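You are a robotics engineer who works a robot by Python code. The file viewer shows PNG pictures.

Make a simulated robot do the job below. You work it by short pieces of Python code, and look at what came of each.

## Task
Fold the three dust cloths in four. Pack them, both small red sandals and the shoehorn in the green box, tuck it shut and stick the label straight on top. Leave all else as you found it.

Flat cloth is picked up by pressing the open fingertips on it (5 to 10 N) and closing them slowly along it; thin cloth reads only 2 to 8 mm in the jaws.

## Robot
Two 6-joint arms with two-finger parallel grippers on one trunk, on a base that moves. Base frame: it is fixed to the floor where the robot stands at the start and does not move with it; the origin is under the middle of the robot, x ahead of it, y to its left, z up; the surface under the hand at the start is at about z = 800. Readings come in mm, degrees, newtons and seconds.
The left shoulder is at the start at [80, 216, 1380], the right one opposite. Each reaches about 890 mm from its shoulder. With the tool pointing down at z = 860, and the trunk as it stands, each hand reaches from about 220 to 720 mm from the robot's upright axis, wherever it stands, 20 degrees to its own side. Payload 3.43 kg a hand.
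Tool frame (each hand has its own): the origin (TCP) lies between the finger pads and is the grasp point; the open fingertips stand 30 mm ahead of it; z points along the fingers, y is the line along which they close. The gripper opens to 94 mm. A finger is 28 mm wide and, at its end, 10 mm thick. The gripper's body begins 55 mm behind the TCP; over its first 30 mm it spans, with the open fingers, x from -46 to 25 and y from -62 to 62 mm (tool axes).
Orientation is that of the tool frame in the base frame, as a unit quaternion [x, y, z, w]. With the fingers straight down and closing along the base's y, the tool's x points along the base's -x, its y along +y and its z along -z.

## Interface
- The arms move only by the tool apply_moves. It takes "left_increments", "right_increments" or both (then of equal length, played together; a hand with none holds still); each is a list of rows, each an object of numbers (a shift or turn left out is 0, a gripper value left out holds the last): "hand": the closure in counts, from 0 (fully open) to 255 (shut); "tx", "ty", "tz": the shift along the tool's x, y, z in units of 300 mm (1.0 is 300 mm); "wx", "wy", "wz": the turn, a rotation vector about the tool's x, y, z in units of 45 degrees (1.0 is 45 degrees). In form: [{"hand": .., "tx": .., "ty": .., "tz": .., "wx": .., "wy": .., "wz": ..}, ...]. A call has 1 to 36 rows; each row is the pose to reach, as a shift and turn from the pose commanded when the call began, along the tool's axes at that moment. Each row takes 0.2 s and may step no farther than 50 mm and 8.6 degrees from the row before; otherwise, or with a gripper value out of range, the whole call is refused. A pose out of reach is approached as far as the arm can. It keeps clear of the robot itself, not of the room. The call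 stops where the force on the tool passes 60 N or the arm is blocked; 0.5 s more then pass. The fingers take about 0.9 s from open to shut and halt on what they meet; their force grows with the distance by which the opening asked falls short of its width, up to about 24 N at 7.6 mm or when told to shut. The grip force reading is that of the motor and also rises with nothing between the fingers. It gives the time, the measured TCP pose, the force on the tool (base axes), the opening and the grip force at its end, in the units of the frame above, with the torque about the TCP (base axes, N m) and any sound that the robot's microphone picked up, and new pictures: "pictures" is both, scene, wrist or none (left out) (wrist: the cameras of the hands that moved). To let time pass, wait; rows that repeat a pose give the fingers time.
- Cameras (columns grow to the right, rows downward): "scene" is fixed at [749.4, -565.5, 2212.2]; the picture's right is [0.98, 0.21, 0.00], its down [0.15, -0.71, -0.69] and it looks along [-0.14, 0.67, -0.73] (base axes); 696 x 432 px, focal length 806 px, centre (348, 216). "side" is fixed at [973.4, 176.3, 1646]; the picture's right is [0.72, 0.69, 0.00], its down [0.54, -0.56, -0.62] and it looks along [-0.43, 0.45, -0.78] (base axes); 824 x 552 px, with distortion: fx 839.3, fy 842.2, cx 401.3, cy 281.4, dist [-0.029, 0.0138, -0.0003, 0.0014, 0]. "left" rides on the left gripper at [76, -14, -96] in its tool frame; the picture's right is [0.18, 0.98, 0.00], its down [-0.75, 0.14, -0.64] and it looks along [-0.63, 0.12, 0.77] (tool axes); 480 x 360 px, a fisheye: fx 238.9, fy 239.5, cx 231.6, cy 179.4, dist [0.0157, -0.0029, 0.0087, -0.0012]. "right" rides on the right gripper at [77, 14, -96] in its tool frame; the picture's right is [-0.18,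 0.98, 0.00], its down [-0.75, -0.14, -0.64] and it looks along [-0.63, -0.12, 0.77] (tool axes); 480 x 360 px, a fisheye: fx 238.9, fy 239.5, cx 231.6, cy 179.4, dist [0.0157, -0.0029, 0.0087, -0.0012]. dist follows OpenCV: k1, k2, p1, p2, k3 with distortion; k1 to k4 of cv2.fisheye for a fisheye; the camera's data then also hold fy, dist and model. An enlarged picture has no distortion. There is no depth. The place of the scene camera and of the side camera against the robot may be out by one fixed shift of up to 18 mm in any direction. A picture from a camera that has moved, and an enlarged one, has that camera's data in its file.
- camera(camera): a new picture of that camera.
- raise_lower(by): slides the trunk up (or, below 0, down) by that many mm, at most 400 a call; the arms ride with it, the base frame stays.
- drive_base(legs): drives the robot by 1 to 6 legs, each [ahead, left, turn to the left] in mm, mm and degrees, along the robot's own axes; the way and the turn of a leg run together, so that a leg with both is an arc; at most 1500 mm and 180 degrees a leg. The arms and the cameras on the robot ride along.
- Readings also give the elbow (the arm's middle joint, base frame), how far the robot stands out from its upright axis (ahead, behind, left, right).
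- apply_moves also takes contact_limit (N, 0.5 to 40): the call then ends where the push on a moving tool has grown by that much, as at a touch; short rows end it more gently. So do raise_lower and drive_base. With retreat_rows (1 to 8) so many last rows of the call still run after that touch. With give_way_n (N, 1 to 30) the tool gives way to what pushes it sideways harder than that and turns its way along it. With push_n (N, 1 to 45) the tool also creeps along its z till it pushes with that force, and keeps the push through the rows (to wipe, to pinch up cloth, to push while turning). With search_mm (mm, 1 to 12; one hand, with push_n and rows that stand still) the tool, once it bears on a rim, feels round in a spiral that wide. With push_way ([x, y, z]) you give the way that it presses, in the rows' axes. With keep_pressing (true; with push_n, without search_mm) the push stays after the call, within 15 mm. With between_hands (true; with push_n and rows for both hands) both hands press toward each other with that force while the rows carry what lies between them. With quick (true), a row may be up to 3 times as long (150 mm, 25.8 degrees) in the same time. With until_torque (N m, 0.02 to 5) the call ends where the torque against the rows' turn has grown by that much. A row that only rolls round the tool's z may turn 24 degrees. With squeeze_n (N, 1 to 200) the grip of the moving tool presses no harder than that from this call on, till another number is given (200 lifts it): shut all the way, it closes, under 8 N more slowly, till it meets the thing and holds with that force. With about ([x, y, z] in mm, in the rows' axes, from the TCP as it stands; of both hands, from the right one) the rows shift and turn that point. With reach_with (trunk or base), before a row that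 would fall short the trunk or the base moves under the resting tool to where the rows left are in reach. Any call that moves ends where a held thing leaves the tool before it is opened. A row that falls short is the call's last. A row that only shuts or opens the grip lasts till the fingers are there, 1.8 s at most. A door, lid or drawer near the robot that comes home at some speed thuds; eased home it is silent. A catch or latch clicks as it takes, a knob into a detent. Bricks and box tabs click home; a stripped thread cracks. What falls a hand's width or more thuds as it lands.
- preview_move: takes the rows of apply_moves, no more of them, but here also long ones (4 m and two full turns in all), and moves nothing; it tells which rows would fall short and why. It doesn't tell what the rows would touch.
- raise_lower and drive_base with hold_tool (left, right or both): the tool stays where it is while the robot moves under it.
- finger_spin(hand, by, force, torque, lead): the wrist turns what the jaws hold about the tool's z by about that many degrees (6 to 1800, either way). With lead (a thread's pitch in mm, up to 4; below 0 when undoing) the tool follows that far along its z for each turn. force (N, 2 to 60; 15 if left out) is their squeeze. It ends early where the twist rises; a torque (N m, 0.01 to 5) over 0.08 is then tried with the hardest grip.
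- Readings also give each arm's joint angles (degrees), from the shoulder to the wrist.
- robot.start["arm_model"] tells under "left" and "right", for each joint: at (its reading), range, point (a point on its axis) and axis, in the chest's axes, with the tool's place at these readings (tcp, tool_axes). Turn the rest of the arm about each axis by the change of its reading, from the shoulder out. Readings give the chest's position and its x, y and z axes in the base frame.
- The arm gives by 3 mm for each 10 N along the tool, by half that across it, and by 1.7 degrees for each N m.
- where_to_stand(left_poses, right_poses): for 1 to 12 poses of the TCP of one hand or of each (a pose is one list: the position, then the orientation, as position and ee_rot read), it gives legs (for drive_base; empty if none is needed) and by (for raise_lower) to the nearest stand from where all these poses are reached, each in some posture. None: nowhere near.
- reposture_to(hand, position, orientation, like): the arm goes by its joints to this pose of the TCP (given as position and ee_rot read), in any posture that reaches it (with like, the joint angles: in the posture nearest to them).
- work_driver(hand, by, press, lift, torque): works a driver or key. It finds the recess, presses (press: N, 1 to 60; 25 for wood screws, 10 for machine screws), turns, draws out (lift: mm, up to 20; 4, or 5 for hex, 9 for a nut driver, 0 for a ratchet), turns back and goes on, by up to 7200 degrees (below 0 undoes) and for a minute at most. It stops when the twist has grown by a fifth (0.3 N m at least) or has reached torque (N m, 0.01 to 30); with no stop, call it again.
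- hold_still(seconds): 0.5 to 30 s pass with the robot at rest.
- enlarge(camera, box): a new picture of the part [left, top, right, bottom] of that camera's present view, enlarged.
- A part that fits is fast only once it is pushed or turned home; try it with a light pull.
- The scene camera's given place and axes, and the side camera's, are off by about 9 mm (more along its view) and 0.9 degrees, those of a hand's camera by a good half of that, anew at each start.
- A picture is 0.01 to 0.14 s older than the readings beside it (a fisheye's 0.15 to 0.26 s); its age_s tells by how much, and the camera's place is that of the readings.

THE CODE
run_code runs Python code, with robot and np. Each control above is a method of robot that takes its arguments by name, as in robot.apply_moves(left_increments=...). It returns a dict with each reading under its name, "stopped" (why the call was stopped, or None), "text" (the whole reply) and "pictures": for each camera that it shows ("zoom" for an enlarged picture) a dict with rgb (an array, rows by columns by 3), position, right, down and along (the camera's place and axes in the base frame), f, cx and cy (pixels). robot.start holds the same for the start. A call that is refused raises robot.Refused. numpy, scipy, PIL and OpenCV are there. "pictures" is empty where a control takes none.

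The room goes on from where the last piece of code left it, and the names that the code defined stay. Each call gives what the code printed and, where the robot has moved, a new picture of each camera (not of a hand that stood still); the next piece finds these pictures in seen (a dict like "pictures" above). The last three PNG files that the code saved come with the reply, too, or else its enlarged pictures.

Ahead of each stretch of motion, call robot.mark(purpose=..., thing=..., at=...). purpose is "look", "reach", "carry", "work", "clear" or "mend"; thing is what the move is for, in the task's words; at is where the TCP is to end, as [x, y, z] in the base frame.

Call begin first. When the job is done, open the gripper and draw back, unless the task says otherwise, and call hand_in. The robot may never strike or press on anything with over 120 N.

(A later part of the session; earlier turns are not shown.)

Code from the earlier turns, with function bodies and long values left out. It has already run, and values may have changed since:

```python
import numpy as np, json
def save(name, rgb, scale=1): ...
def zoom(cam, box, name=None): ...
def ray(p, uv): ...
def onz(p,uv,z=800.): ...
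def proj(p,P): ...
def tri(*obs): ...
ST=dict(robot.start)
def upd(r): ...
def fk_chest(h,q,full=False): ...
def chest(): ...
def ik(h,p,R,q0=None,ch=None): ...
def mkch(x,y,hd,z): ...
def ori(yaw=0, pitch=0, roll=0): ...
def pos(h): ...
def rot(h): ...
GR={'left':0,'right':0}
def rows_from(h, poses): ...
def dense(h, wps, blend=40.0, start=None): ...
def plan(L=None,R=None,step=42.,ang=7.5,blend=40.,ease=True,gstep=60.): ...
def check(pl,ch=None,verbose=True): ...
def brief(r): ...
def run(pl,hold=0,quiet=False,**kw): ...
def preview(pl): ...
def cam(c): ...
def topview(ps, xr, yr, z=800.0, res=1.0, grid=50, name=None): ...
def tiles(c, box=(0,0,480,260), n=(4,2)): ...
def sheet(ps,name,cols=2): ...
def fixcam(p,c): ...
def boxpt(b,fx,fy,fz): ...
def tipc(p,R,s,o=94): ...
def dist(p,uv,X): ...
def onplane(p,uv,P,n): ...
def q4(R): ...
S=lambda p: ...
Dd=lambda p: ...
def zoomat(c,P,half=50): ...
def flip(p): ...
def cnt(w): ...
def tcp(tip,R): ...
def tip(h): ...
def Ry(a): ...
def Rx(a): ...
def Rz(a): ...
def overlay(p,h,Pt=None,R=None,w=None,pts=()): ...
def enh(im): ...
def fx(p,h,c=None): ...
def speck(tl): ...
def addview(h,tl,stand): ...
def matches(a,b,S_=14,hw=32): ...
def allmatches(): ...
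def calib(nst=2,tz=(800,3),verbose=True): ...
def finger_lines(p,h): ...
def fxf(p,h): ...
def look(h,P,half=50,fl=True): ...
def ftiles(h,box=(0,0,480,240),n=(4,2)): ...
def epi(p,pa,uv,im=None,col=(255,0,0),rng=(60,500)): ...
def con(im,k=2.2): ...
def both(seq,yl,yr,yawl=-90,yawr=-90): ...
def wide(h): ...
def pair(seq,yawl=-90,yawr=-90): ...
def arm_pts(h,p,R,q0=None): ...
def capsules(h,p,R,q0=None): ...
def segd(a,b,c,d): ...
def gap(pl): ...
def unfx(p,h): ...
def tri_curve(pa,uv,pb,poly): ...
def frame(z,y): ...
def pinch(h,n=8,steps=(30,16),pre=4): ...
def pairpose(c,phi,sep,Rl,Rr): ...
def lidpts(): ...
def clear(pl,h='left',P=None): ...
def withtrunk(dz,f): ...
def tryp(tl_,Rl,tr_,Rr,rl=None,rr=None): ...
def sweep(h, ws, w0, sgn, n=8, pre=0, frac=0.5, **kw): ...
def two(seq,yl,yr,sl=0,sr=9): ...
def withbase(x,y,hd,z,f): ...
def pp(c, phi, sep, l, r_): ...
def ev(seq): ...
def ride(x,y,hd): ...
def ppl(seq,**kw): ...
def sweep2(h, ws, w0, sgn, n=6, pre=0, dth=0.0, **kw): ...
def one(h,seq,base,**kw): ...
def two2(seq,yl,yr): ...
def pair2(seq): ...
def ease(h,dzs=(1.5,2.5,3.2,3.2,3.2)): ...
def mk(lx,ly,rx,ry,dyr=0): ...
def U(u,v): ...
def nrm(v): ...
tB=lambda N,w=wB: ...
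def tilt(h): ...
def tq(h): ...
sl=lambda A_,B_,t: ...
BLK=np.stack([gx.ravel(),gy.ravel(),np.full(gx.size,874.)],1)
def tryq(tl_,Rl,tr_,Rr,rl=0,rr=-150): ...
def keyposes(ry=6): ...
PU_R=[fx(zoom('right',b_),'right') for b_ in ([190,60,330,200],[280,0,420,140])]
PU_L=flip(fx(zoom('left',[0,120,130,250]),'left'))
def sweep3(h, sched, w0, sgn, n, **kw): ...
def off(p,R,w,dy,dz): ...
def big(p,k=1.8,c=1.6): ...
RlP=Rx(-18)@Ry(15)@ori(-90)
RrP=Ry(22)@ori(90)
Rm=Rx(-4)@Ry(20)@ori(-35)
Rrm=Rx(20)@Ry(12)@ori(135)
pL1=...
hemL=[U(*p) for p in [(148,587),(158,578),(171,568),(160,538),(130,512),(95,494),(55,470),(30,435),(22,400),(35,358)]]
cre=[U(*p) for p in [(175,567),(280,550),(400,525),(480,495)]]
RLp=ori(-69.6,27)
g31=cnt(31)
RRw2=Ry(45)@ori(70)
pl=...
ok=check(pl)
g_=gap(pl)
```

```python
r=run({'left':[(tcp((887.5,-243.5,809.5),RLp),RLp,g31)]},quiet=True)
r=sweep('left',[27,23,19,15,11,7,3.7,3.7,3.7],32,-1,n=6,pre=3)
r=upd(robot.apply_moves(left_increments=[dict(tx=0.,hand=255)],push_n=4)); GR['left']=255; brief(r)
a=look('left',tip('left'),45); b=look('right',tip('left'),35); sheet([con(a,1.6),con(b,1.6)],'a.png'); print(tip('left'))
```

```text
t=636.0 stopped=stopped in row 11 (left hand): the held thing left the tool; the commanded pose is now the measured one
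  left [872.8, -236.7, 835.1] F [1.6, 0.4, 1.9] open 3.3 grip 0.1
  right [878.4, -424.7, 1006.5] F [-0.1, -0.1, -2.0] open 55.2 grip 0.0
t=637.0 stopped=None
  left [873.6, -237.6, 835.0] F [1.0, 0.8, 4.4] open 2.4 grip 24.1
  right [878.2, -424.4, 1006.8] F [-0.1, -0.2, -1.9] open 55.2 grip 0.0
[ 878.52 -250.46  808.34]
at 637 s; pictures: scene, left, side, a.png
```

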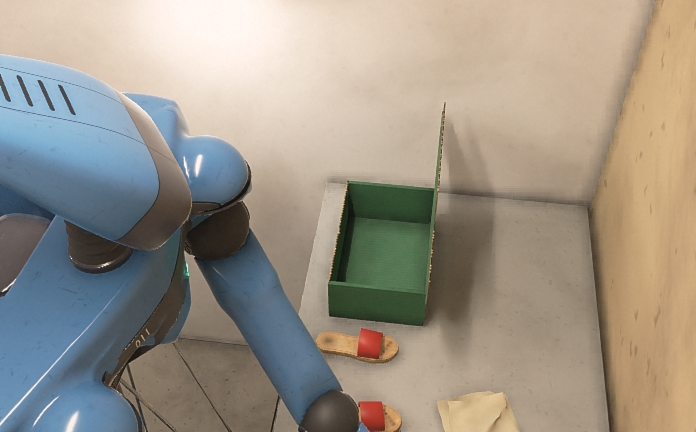

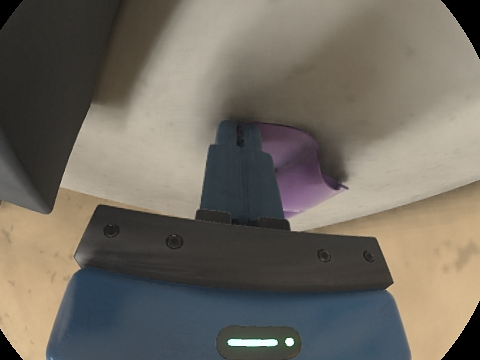

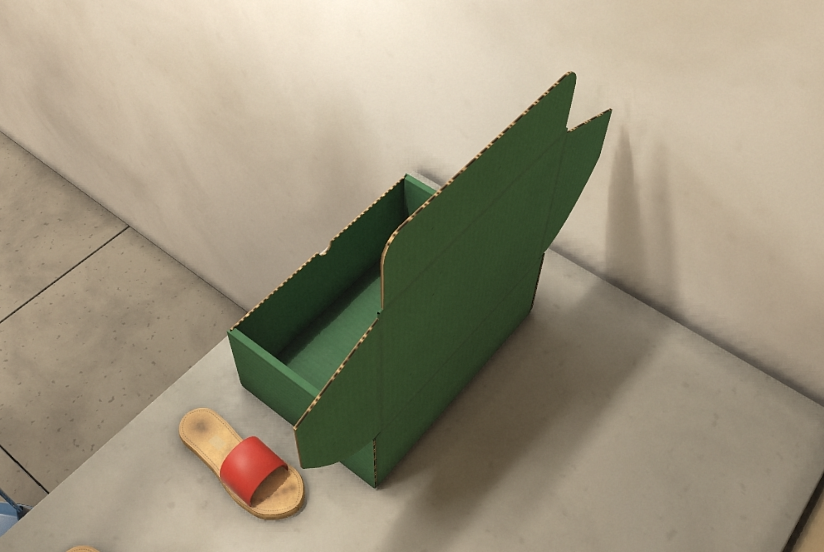

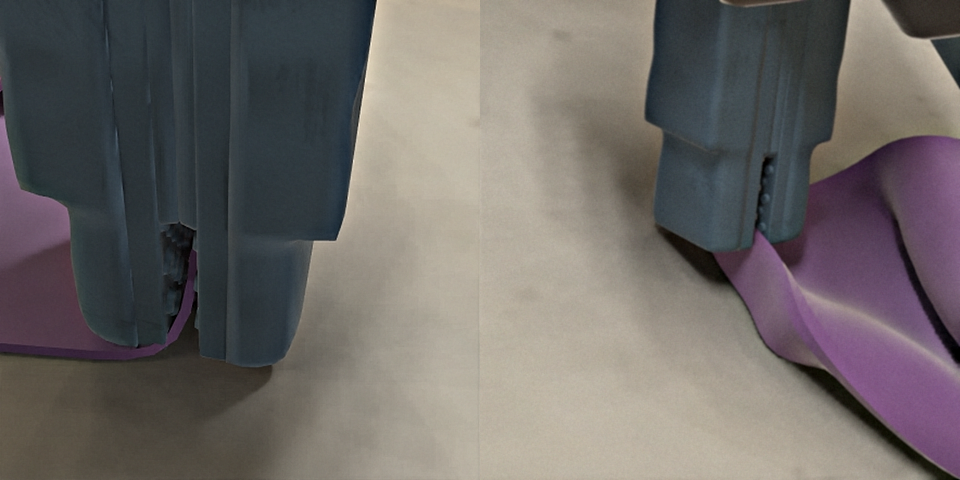

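```python
Rl1=Rx(-14)@Ry(42)@ori(-85); Rm=sl(rot('left'),Rl1,.35)
pl=plan(L=[(tcp((884,-250,880),Rm),Rm,255),(tcp((905,-255,1045),Rl1),Rl1,255)],step=30)
ok=check(pl); g_=gap(pl); clear(pl,'left',BLK)
if ok and g_>5:
    robot.mark(purpose='carry',thing='purple dust cloth (lift by a corner)',at=[882,-15,1265])
    r=run(pl,quiet=True); r=upd(robot.raise_lower(by=160)); brief(r); print(ST['chest position'])
    Rl2=Ry(47)@ori(-90); Rr2=ori(45,72); Rrm=sl(rot('right'),Rr2,.5)
    pl=plan(L=[(tcp((902,-150,1240),Rl1),Rl1,255),(tcp((900,-10,1250),Rl2),Rl2,255)],R=[(tcp((850,-330,1080),Rrm),Rrm,cnt(55)),(tcp((795,-150,985),Rr2),Rr2,cnt(55))],step=26)
    ok=check(pl); g_=gap(pl); clear(pl,'right',BLK); clear(pl)
```

```text
left 9 rows; worst ik err 0.0 
   qmin [-48.13  39.91   0.    50.11 -22.31 -85.09 -37.37] qmax [-38.19  45.18   0.    78.32  12.28 -67.97 -31.61] 
   qend [-48.13  45.18   0.    78.32 -22.31 -85.09 -37.37]
least gap between arms 84 (parts 5,5) at row 6
left arm to obstacle: 17 (part 4, row 0)
t=641.7 stopped=None
  left [885.6, -250.0, 1223.8] F [0.1, 2.8, -0.6] open 2.4 grip 24.4
  right [878.7, -424.7, 1165.5] F [0.9, -0.7, 2.2] open 55.2 grip 0.1
[289.6, -5.4, 1458.7]
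left 14 rows; worst ik err 0.0 
   qmin [ -47.37   30.47    0.     80.98  -23.13 -103.18  -72.85] qmax [-31.53  44.09   0.   116.27 -17.51 -86.43 -38.21] 
   qend [ -31.53   30.47    0.    116.27  -23.13 -103.18  -72.85]
right 14 rows; worst ik err 0.0 
   qmin [ 18.02 -11.49   0.   101.24  22.82 -90.28 -89.75] qmax [ 32.06  17.94   0.   112.99  70.08 -64.35 -77.38] 
   qend [ 18.02 -11.49   0.   101.24  70.08 -64.35 -81.35]
least gap between arms 99 (parts 3,3) at row 0
right arm to obstacle: 51 (part 6, row 13)
left arm to obstacle: 254 (part 0, row 13)
at 642 s; pictures: scene, right, left, side
```

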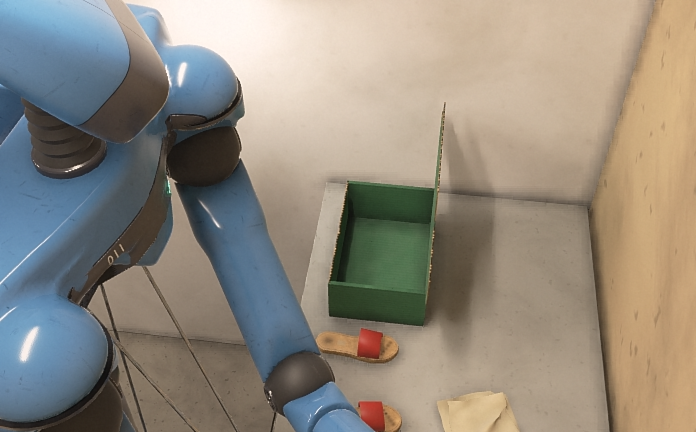

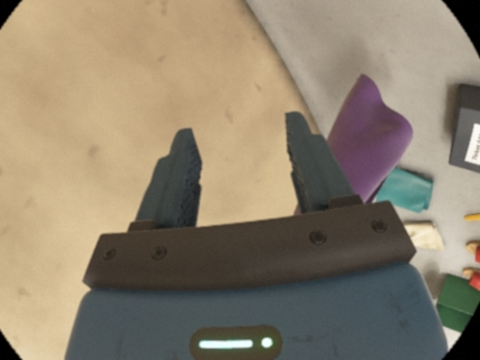

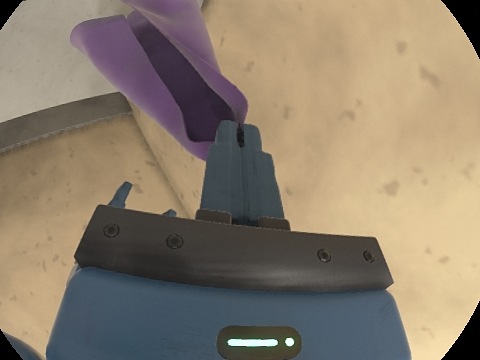

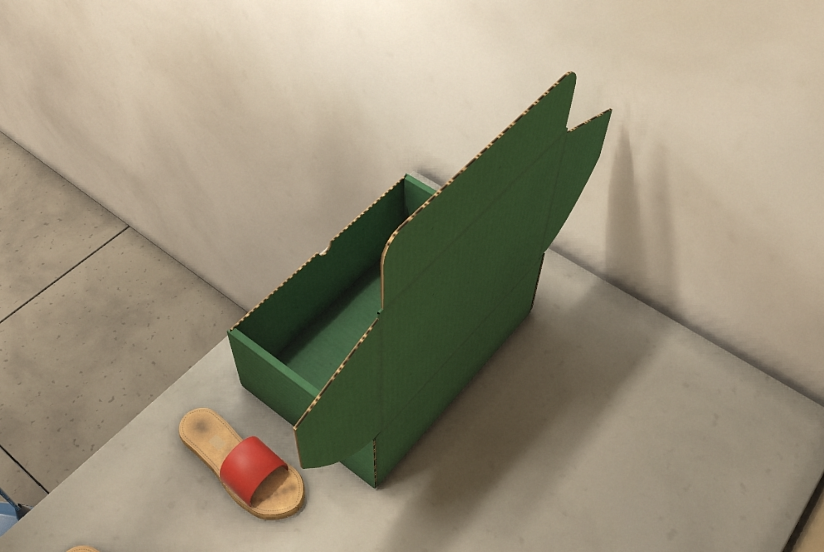

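```python
r=upd(robot.hold_still(seconds=4))
a=flip(fx(zoom('left',[50,0,270,4]),'left')); a1=flip(fx(zoom('left',[60,0,260,180]),'left')); b=flip(fx(zoom('right',[290,50,450,210]),'right'))
sheet([big(a,1.4),big(a1,1.4)],'a.png'); save('b.png',big(b,1.4)); print(tip('left'))
```

```text
[ 905.38 -255.3  1202.88]
at 649 s; pictures: scene, side, a.png, b.png
```

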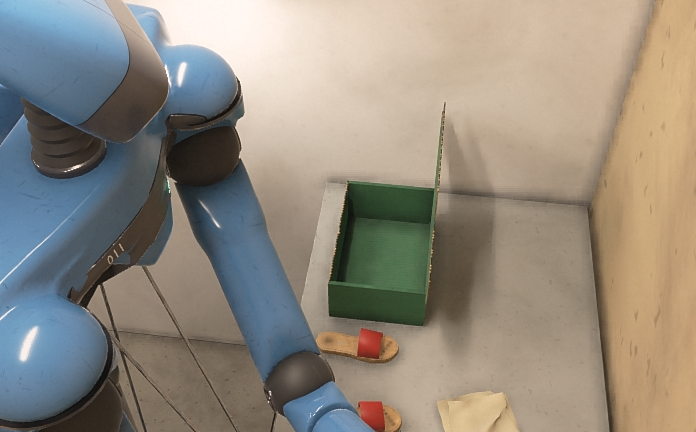

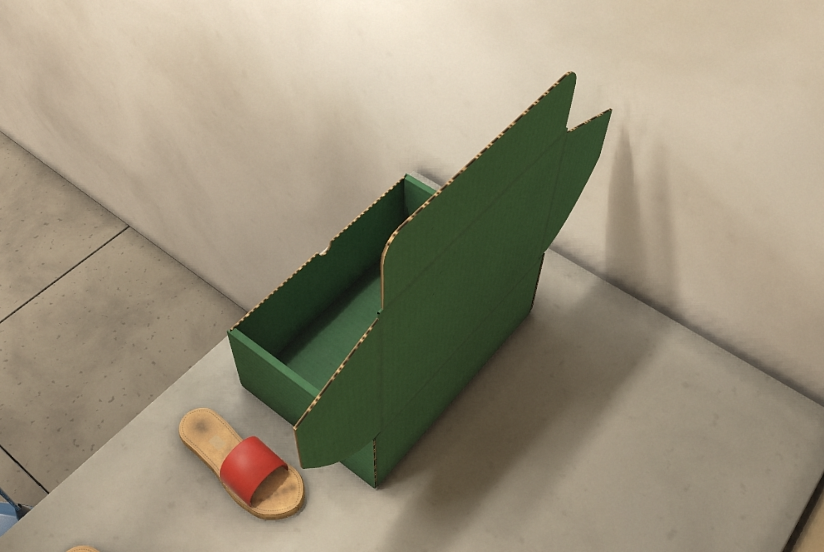

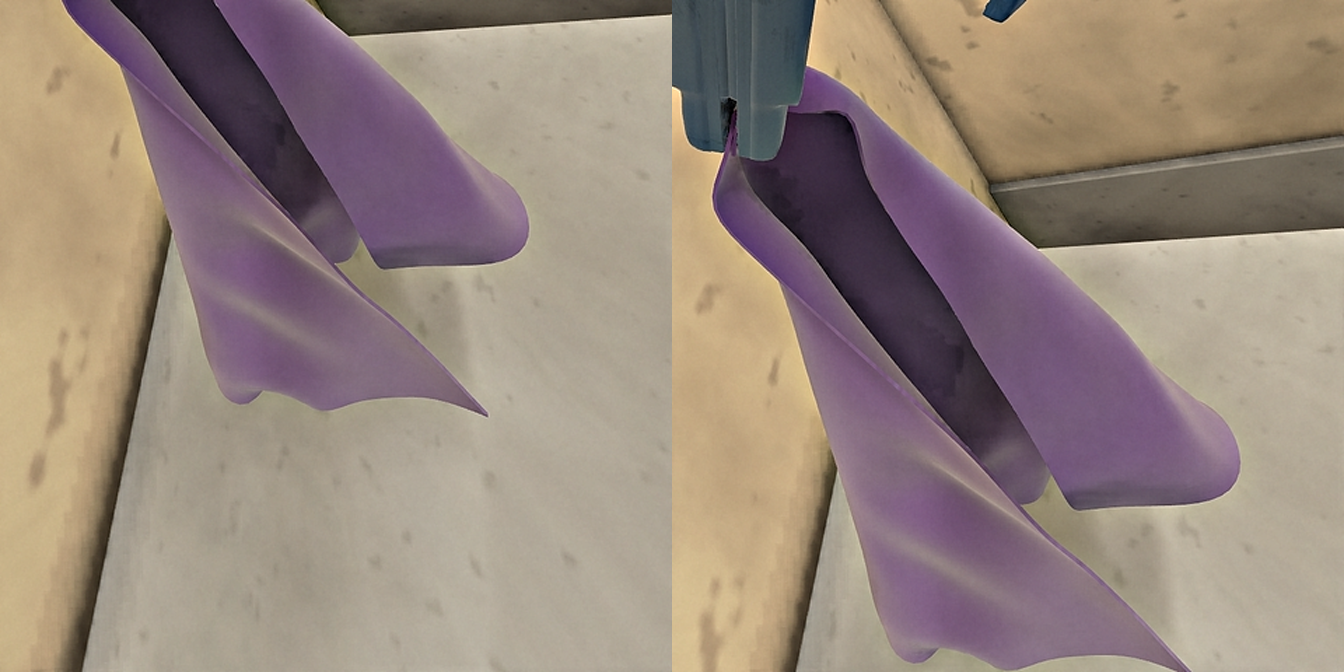

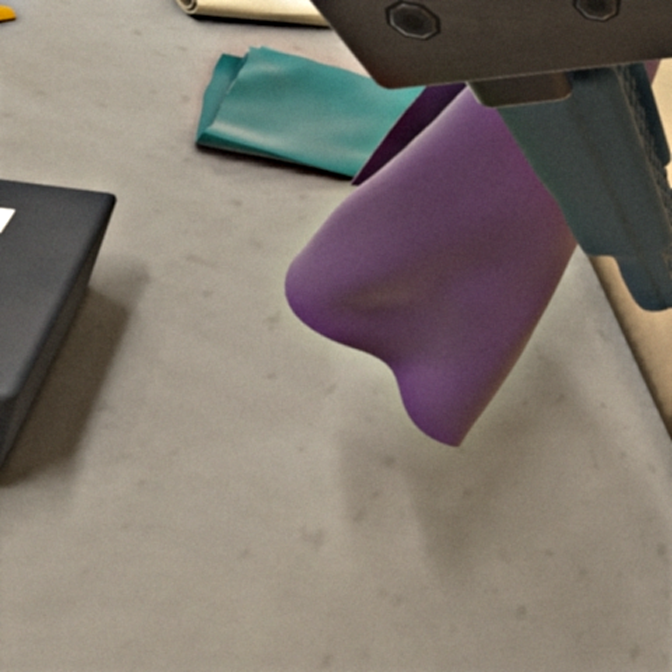

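```python
k14=lambda u,v:((u+.5)/1.4-.5,(v+.5)/1.4-.5)
PP,e=tri((a,k14(488,414)),(b,k14(352,184))); print('P',PP,e)
hemb=[k14(*p) for p in [(352,184),(385,138),(425,86)]]
for p in [(465,388),(430,352),(390,315),(350,278)]:
    X,e=tri_curve(a,k14(*p),b,hemb); print('hem',p,X.round(1),round(e,1))
for p in [(440,398),(390,396),(330,410),(240,404)]:
    print('side',p,[onz(a,k14(*p),z).round() for z in (PP[2],PP[2]-20,PP[2]-40)])
print('S',[onz(a,k14(381,268),z).round() for z in (940,960,980)], 'Sfold',tri((a,k14(528,225)),(b,k14(287,285))))
```

```text
P [ 867.18 -228.46  965.9 ] [0.74 0.74]
hem (465, 388) [ 869.1 -229.3  981.4] 0.0
hem (430, 352) [ 872.2 -228.9 1007.9] 0.1
hem (390, 315) [ 876.1 -227.7 1034.5] 0.1
hem (350, 278) [ 880.6 -231.9 1039.3] 6.3
side (440, 398) [array([ 881., -227.,  966.]), array([ 887., -232.,  946.]), array([ 892., -236.,  926.])]
side (390, 396) [array([ 899., -222.,  966.]), array([ 905., -226.,  946.]), array([ 912., -230.,  926.])]
side (330, 410) [array([ 922., -210.,  966.]), array([ 930., -214.,  946.]), array([ 938., -217.,  926.])]
side (240, 404) [array([ 960., -199.,  966.]), array([ 970., -201.,  946.]), array([ 981., -204.,  926.])]
S [array([ 910., -273.,  940.]), array([ 904., -266.,  960.]), array([ 897., -259.,  980.])] Sfold (array([ 842.97, -293.96,  967.3 ]), array([0.26, 0.26]))
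at 649 s; pictures: none, as the robot has not moved
```

```python
RG=ori(0,68); fG=RG[:,2]; TG=np.array([869,-228,981.])+14*fG
Rr0=rot('right')
pl=plan(R=[(tcp((815,-400,1090),sl(Rr0,RG,.35)),sl(Rr0,RG,.35),cnt(45)),(tcp((785,-290,1025),sl(Rr0,RG,.8)),sl(Rr0,RG,.8),cnt(38)),(tcp(TG-62*fG,RG),RG,cnt(34)),(tcp(TG-38*fG,RG),RG,cnt(34))],step=30,blend=25)
ok=check(pl); g_=gap(pl); clear(pl,'right',BLK)
q=np.array(ST['right_joint angles'])
for p,R,g_2 in pl['right']: q,e=ik('right',p,R,q); print(q[4:].round(),(p+R[:,2]*30).round(),end=' ')
```

```text
right 13 rows; worst ik err 0.0 
   qmin [  1.55 -21.15   0.   108.02   3.42 -88.97 -89.09] qmax [ 35.61  16.68   0.   123.8   33.27 -24.89  -3.7 ] 
   qend [  1.55 -15.18   0.   108.02   3.42 -24.89  -3.7 ]
least gap between arms 90 (parts 3,3) at row 0
right arm to obstacle: 66 (part 6, row 12)
[ 22. -89. -89.] [ 889. -421. 1138.] [ 25. -86. -85.] [ 866. -415. 1123.] [ 28. -83. -81.] [ 844. -408. 1109.] [ 31. -79. -78.] [ 823. -400. 1094.] [ 33. -74. -73.] [ 810. -382. 1080.] [ 33. -67. -68.] [ 804. -359. 1066.] [ 33. -60. -62.] [ 798. -336. 1052.] [ 33. -52. -55.] [ 791. -313. 1039.] [ 31. -43. -47.] [ 790. -290. 1026.] [ 24. -35. -34.] [ 800. -266. 1015.] [ 14. -29. -18.] [ 814. -244. 1006.] [  4. -25.  -4.] [ 834. -228.  995.] [  3. -25.  -4.] [ 847. -228.  990.]
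at 649 s; pictures: none, as the robot has not moved
```

```python
robot.mark(purpose='reach',thing='purple dust cloth (second corner)',at=list(tcp(TG,RG)))
r=run(pl); print(tip('right'))
a=flip(fx(zoom('left',[70,0,190,4]),'left')); b=look('right',PP,70)
a2=look('left',PP,50)
sheet([big(overlay(a2,'right',pts=[PP,TG]),1.4,1.3),big(overlay(b,'right',pts=[PP,TG]),1.4,1.3)],'a.png')
```

```text
t=651.9 stopped=None
  left [885.6, -249.9, 1224.5] F [-0.4, 1.4, 1.0] open 2.4 grip 24.4
  right [820.0, -228.5, 1001.2] F [-1.3, -2.0, -0.4] open 35.1 grip 0.1
[ 847.81 -228.47  989.95]
at 652 s; pictures: scene, right, side, a.png
```

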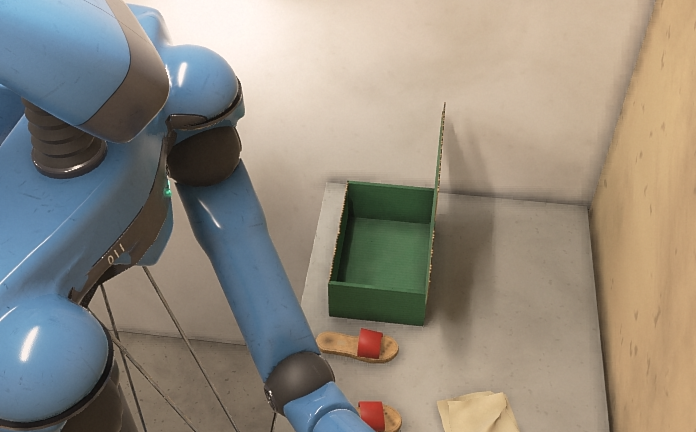

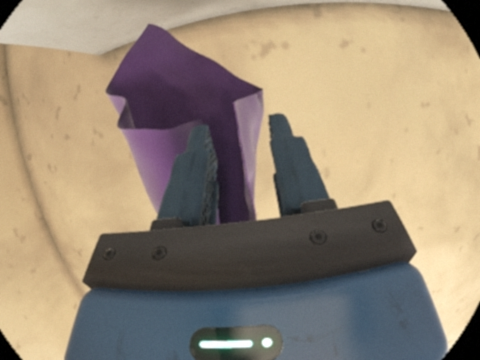

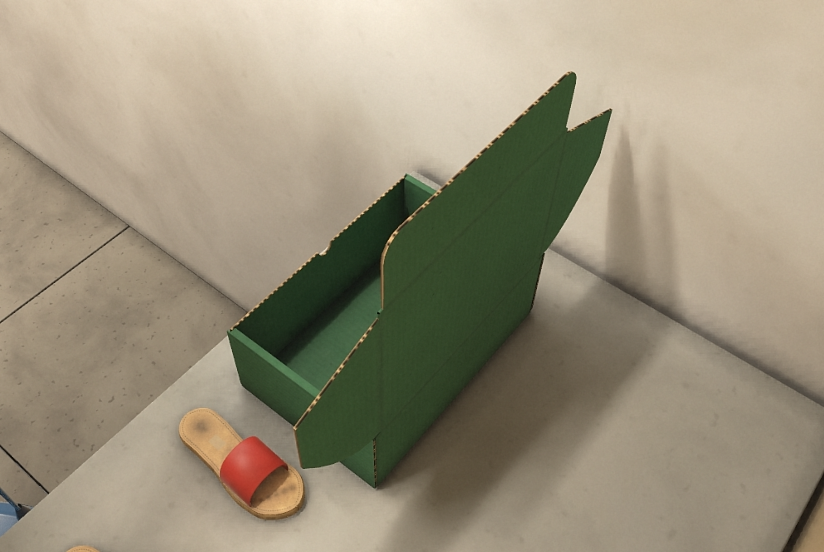

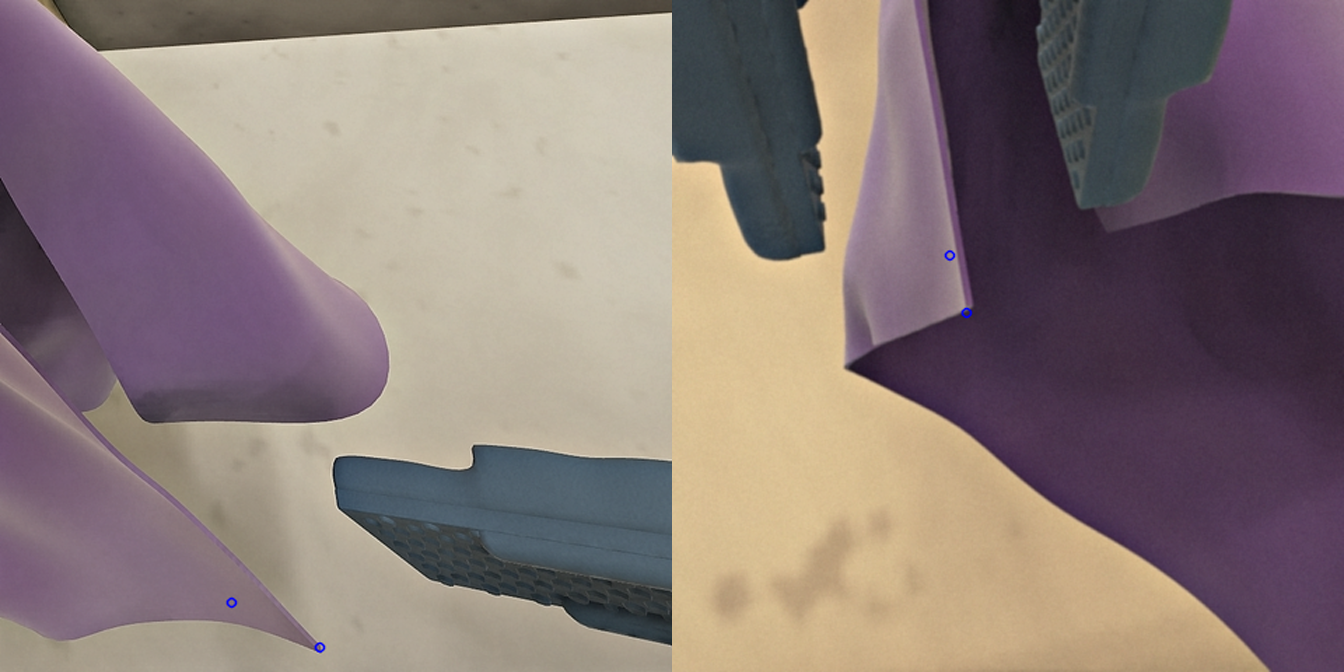

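```python
T2=TG+2*fG+[0,1.5,0]
rows=[(tcp(T2-d*fG,RG),RG,cnt(w)) for d,w in [(30,34),(17,34),(6,32),(0,26),(0,18),(0,10),(0,3.7)]]+[(tcp(T2,RG),RG,255)]
r=run({'right':rows}); print(tip('right'))
a2=look('left',PP,50); b=look('right',tip('right'),55)
sheet([big(a2,1.3,1.4),big(b,1.3,1.4)],'a.png')
```

```text
t=653.9 stopped=None
  left [885.3, -249.8, 1224.6] F [0.3, 1.1, 0.9] open 2.4 grip 23.6
  right [855.1, -226.8, 985.8] F [-0.7, -1.1, 1.0] open 2.1 grip 24.3
[ 882.93 -226.77  974.6 ]
at 654 s; pictures: scene, right, side, a.png
```

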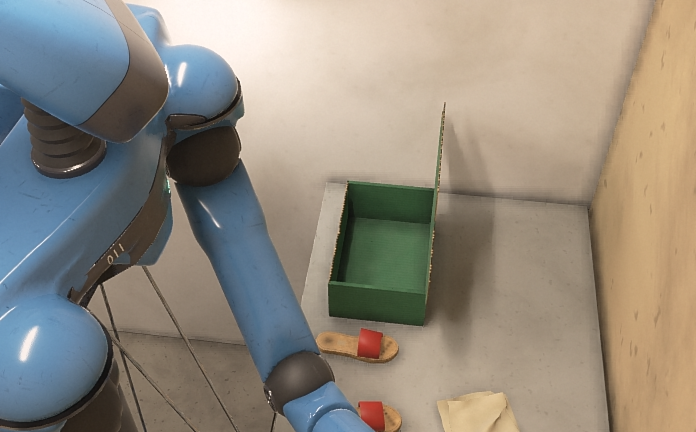

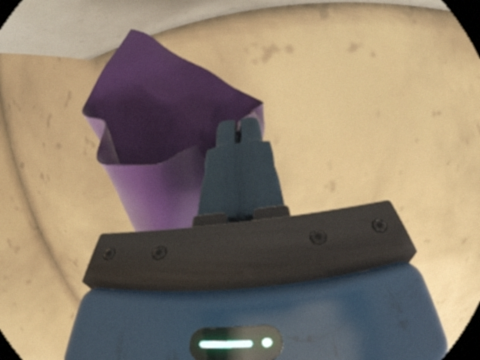

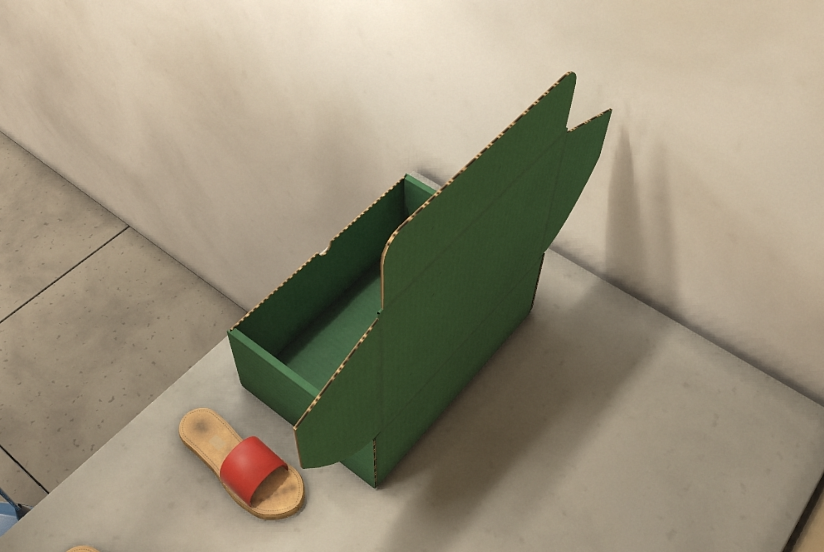

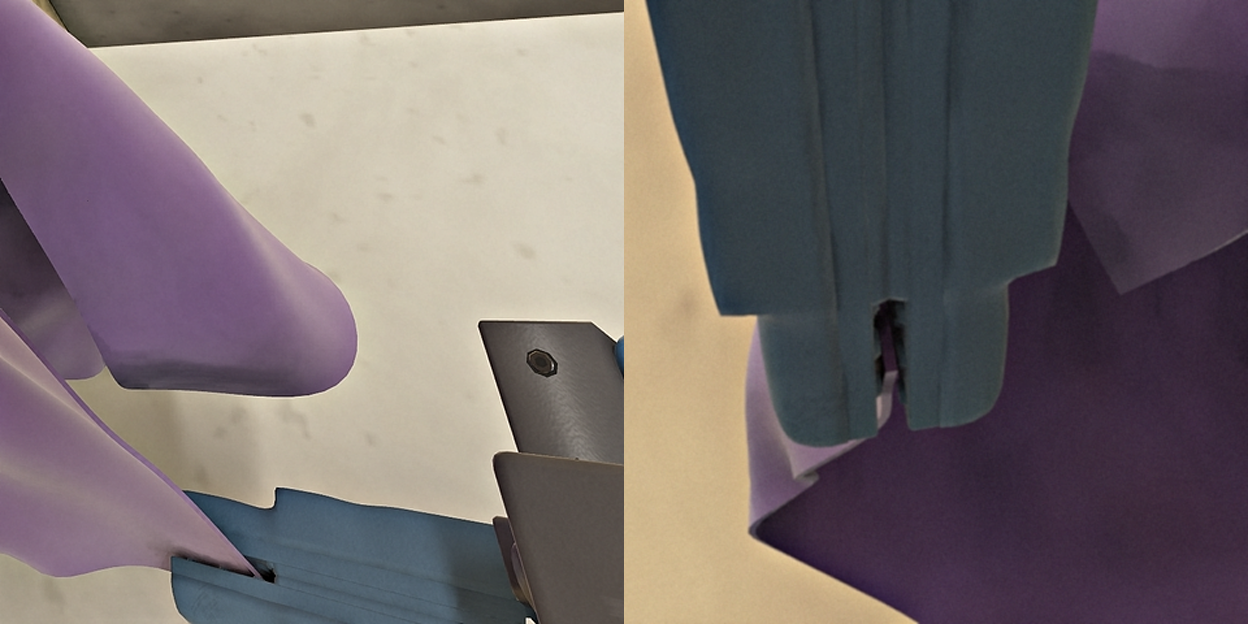

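```python
oL2=np.array([14,0,30.]); oR2=np.array([-14,0,10.])
gl=pos('left')+rot('left')@oL2; gr=pos('right')+rot('right')@oR2; d0=np.linalg.norm(gl-gr); print(gl,gr,d0)
RlE=Rx(-20)@Ry(35)@ori(90); RrE=Ry(35)@ori(90)
gr1=tcp((880,-324,1118),RrE)+RrE@oR2; gl1=gr1+np.array([6,205,-4.]); print(gl1-RlE@oL2+RlE[:,2]*30)
m0=(gl+gr)/2; m1=(gl1+gr1)/2; u0=nrm(gl-gr); u1=nrm(gl1-gr1)
L=[];Rr_=[]
for t in np.linspace(0,1,13)[1:]:
    dd=min(d0,205)-14*np.sin(np.pi*t)
    u=nrm(u0*np.sin((1-t)*1.7)+u1*np.sin(t*1.7))*dd/2; m=m0+(m1-m0)*t+np.array([10*np.sin(np.pi*t),0,25*np.sin(np.pi*t)])
    a_=Rx(-14-6*t)@Ry(42-7*t)@ori(-85+175*t); b_=Ry(68-33*t)@ori(90*t); L.append((m+u-a_@oL2,a_,255)); Rr_.append((m-u-b_@oR2,b_,255))
pl=plan(L=L,R=Rr_,step=26,ang=7.5,blend=4)
ok=check(pl); g_=gap(pl); clear(pl); clear(pl,'right',BLK)
```

```text
[ 904.29 -241.89 1198.66] [ 869.6  -226.77  995.05] 207.09728418413258
[ 874.53  -91.84 1125.59]
left 25 rows; worst ik err 0.0 
   qmin [-47.66  21.81   0.    79.24 -21.71 -94.57 -33.88] qmax [-32.53  44.86   0.   107.05  -4.14 -85.66 127.46] 
   qend [-32.53  21.81   0.   107.05  -4.14 -89.37 127.46]
right 25 rows; worst ik err 0.0 
   qmin [   1.89   -9.2     0.    101.01    4.4   -99.16 -101.24] qmax [ 15.57  15.65   0.   117.82  11.09 -24.53  -6.74] 
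   qend [  15.31   15.65    0.    117.64    8.81  -99.16 -101.24]
least gap between arms 97 (parts 6,1) at row 14
left arm to obstacle: 253 (part 0, row 24)
right arm to obstacle: 55 (part 6, row 0)
at 654 s; pictures: none, as the robot has not moved
```

```python
robot.mark(purpose='work',thing='purple dust cloth (spread)',at=list(pl['right'][-1][0]))
r=run(pl); r=upd(robot.hold_still(seconds=3)); brief(r); print(tip('left'),tip('right'))
a=flip(fx(zoom('right',[190,0,390,200]),'right')); b=flip(fx(zoom('left',[190,0,390,200]),'left'))
sheet([big(a,1.3,1.5),big(b,1.3,1.5)],'a.png')
```

```text
t=659.7 stopped=None
  left [858.0, -83.4, 1149.6] F [0.8, 0.9, 1.6] open 2.4 grip 23.9
  right [862.0, -323.8, 1142.4] F [2.0, -1.2, 0.6] open 2.1 grip 24.0
t=662.7 stopped=None
  left [858.2, -83.2, 1149.7] F [0.7, 0.9, 1.6] open 2.4 grip 24.2
  right [862.1, -323.6, 1142.5] F [2.1, -1.3, 0.5] open 2.1 grip 23.8
[ 875.46  -91.6  1126.65] [ 879.37 -323.67 1117.97]
at 663 s; pictures: scene, right, left, side, a.png
```

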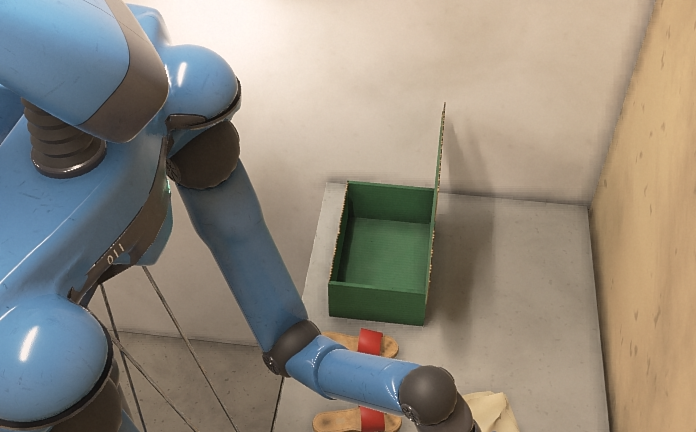

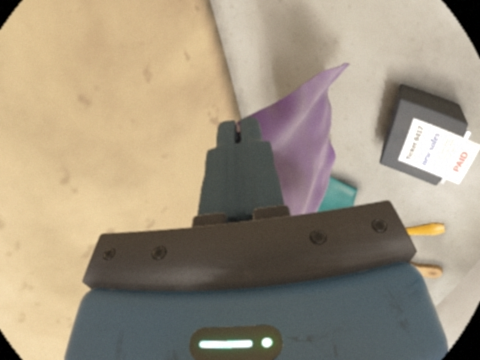

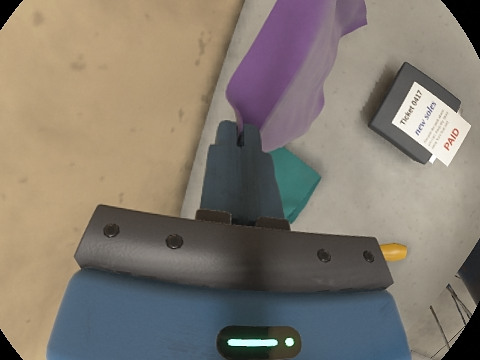

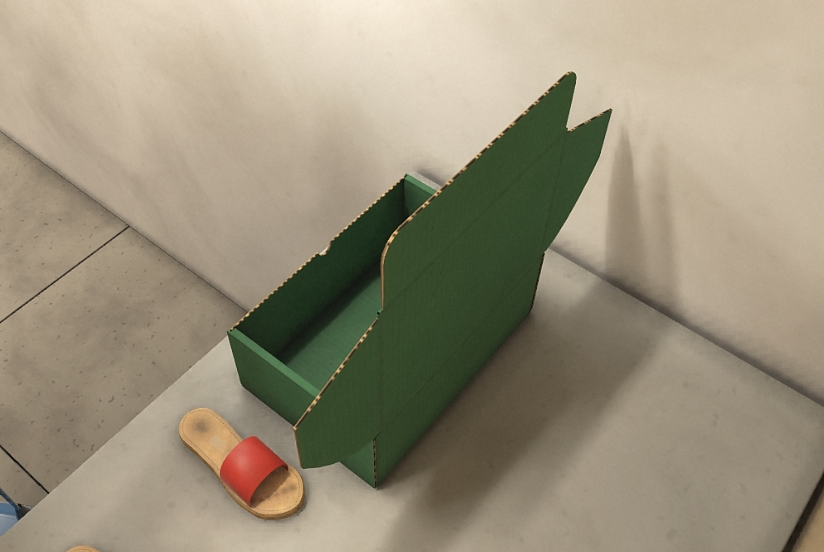

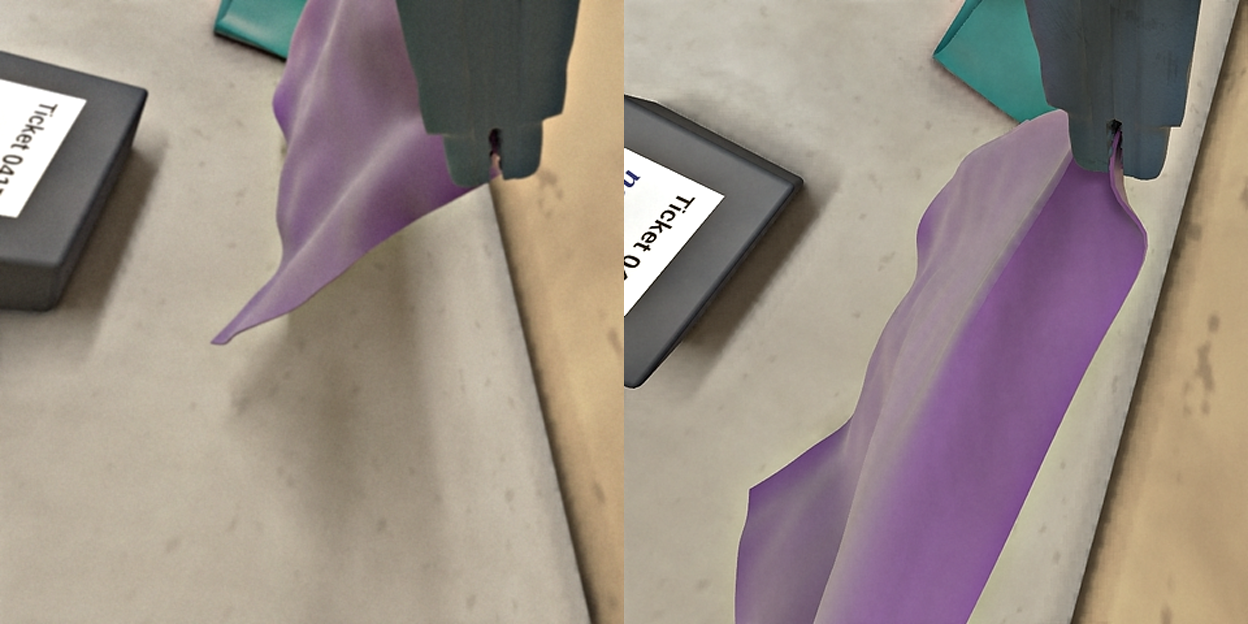

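```python
k13=lambda u,v:((u+.5)/1.3-.5,(v+.5)/1.3-.5)
print(tri((a,k13(211,342)),(b,k13(126,489))))
botb=[k13(u-624,v) for u,v in [(750,489),(850,420),(885,330),(915,285),(918,235),(940,195),(970,152),(1020,122),(1060,108)]]
for p in [(283,258),(277,210),(287,145),(274,100),(290,58),(303,10)]:
    X,e=tri_curve(a,k13(*p),b,botb); print(p,X.round(),round(e,1))
```

```text
(array([ 861.86, -308.71,  864.69]), array([0.21, 0.21]))
(283, 258) [ 894. -264.  873.] 0.4
(277, 210) [ 891. -225.  859.] 0.0
(287, 145) [ 863. -242.  969.] 0.0
(274, 100) [ 845. -242. 1006.] 0.1
(290, 58) [887. -90. 863.] 0.0
(303, 10) [ 861. -151.  980.] 0.0
at 663 s; pictures: none, as the robot has not moved
```

```python
w=two2([(850,1100,36,20,-4,5),(816,1072,37,20,-4,4),(840,1042,35,20,-4,3),(910,992,33,20,-4,3),(982,938,32,20,-4,3)],-85,-325)
pl=plan(**w,step=22)
ok=check(pl); g_=gap(pl); clear(pl,'right',BLK); clear(pl,'left',BLK)
if ok and g_>5:
    robot.mark(purpose='work',thing='purple dust cloth (lay out for the first fold)',at=list(pl['right'][-1][0]))
    r=run(pl); print(tip('left'),tip('right'))
    TR=[fx(zoom('right',b_),'right') for b_ in ([260,40,400,180],[340,40,480,180],[300,130,440,270])]
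    TL=[fx(zoom('left',b_),'left') for b_ in ([250,0,390,140],[340,30,480,170],[330,120,470,260],[250,100,390,240])]
    i1=topview(TL,(760,1040),(-220,0),z=801,res=.55,grid=20,name='a.png'); i2=topview(TR,(760,1040),(-400,-180),z=801,res=.55,grid=20,name='b.png')
```

```text
left 15 rows; worst ik err 0.0 
   qmin [-36.59  10.02   0.    58.96  -7.95 -88.83 120.01] qmax [-25.13  30.82   0.   113.48   2.71 -52.69 131.27] 
   qend [-25.13  30.82   0.    58.96   2.71 -52.69 120.01]
right 15 rows; worst ik err 0.0 
   qmin [  12.03    2.65    0.     72.15    7.01  -98.41 -104.77] qmax [  18.27   23.71    0.    124.49   10.83  -64.59 -101.47] 
   qend [  12.03   23.71    0.     72.15    7.01  -64.59 -103.27]
least gap between arms 127 (parts 6,2) at row 0
right arm to obstacle: 139 (part 4, row 13)
left arm to obstacle: 148 (part 4, row 13)
t=666.2 stopped=None
  left [961.6, -75.4, 965.0] F [-0.6, -0.6, 1.1] open 2.4 grip 24.4
  right [965.9, -324.2, 963.1] F [-0.2, 0.1, -0.4] open 2.1 grip 23.5
[977.59 -84.06 941.14] [ 981.88 -324.24  937.71]
at 666 s; pictures: scene, right, left, side, a.png, b.png
```

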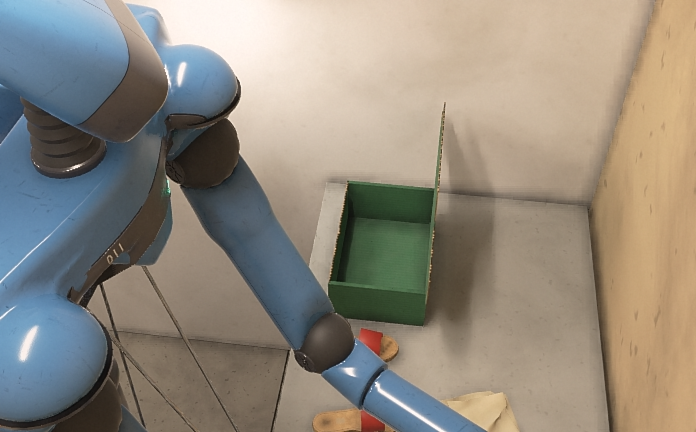

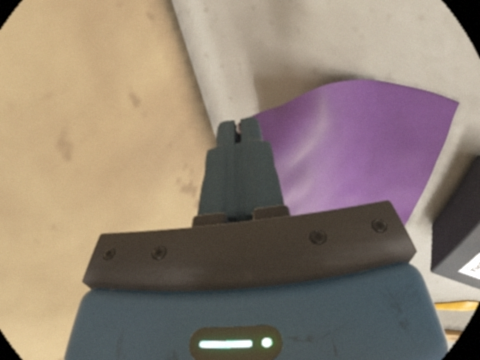

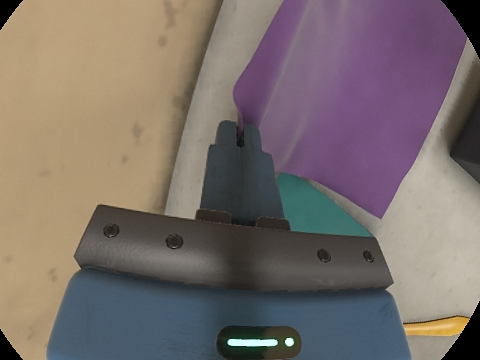

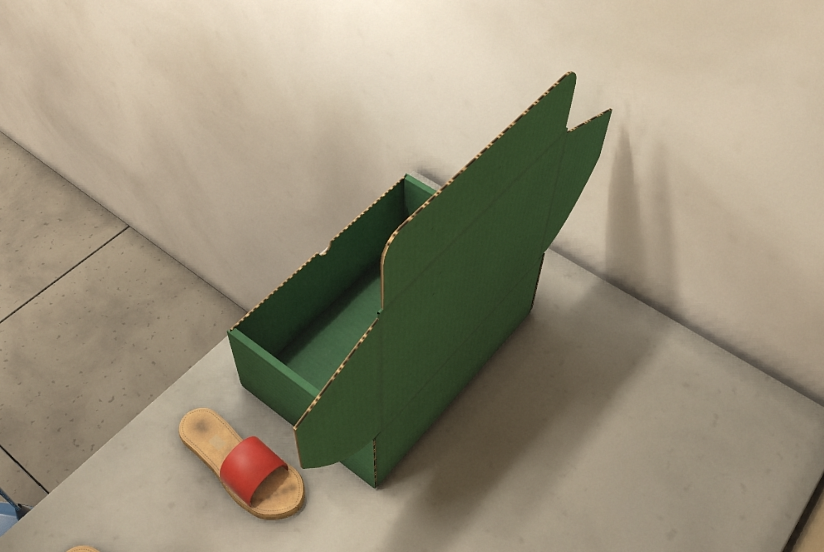

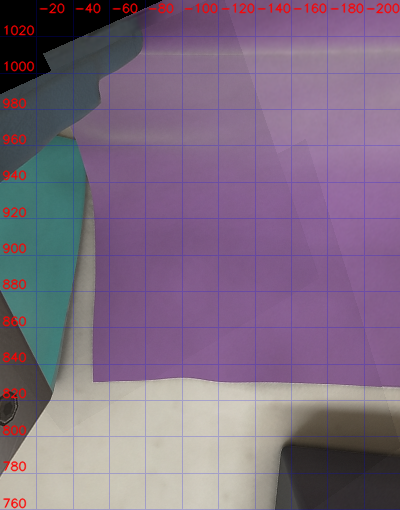

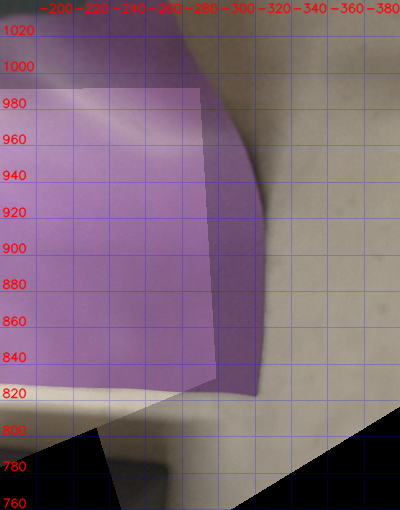

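```python
w=pair2([((960,-80,892),(960,-320,890),27,20),((905,-75,850),(903,-314,848),17,20),((856,-72,829),(852,-310,826),8,20)])
pl=plan(**w,step=22)
ok=check(pl); g_=gap(pl); clear(pl,'right',BLK); clear(pl,'left',BLK)
if ok and g_>5:
    robot.mark(purpose='work',thing='purple dust cloth (first fold)',at=list(pl['right'][-1][0]))
    r=run(pl); print(tip('left'),tip('right'))
    a=look('right',tip('right')+[0,0,-10],75); b=look('left',tip('left')+[0,0,-10],75)
    cr=flip(fx(zoom('right',[80,60,200,180]),'right')); cl=flip(fx(zoom('left',[70,70,210,210]),'left'))
    sheet([con(a,1.6),con(b,1.6),con(cr,1.6),con(cl,1.6)],'a.png')
```

```text
left 9 rows; worst ik err 0.0 
   qmin [-24.95  26.42   0.    50.58   3.4  -62.92 109.86] qmax [-24.04  30.95   0.    57.85  16.48 -50.29 119.5 ] 
   qend [-24.06  26.42   0.    51.44  16.48 -62.92 109.86]
right 9 rows; worst ik err 0.0 
   qmin [  11.18   17.78    0.     66.25    1.58  -76.86 -103.01] qmax [  11.85   23.37    0.     71.21    6.7   -63.51 -101.44] 
   qend [  11.18   17.78    0.     66.94    1.58  -76.86 -101.44]
least gap between arms 134 (parts 6,2) at row 0
right arm to obstacle: 32 (part 4, row 8)
left arm to obstacle: 85 (part 7, row 8)
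t=668.6 stopped=None
  left [851.3, -61.5, 857.4] F [1.7, -1.3, 0.8] open 2.4 grip 24.0
  right [846.9, -310.9, 856.9] F [2.3, 0.4, 1.2] open 2.1 grip 23.8
[855.32 -71.64 829.45] [ 850.96 -310.81  827.18]
at 669 s; pictures: scene, right, left, side, a.png
```

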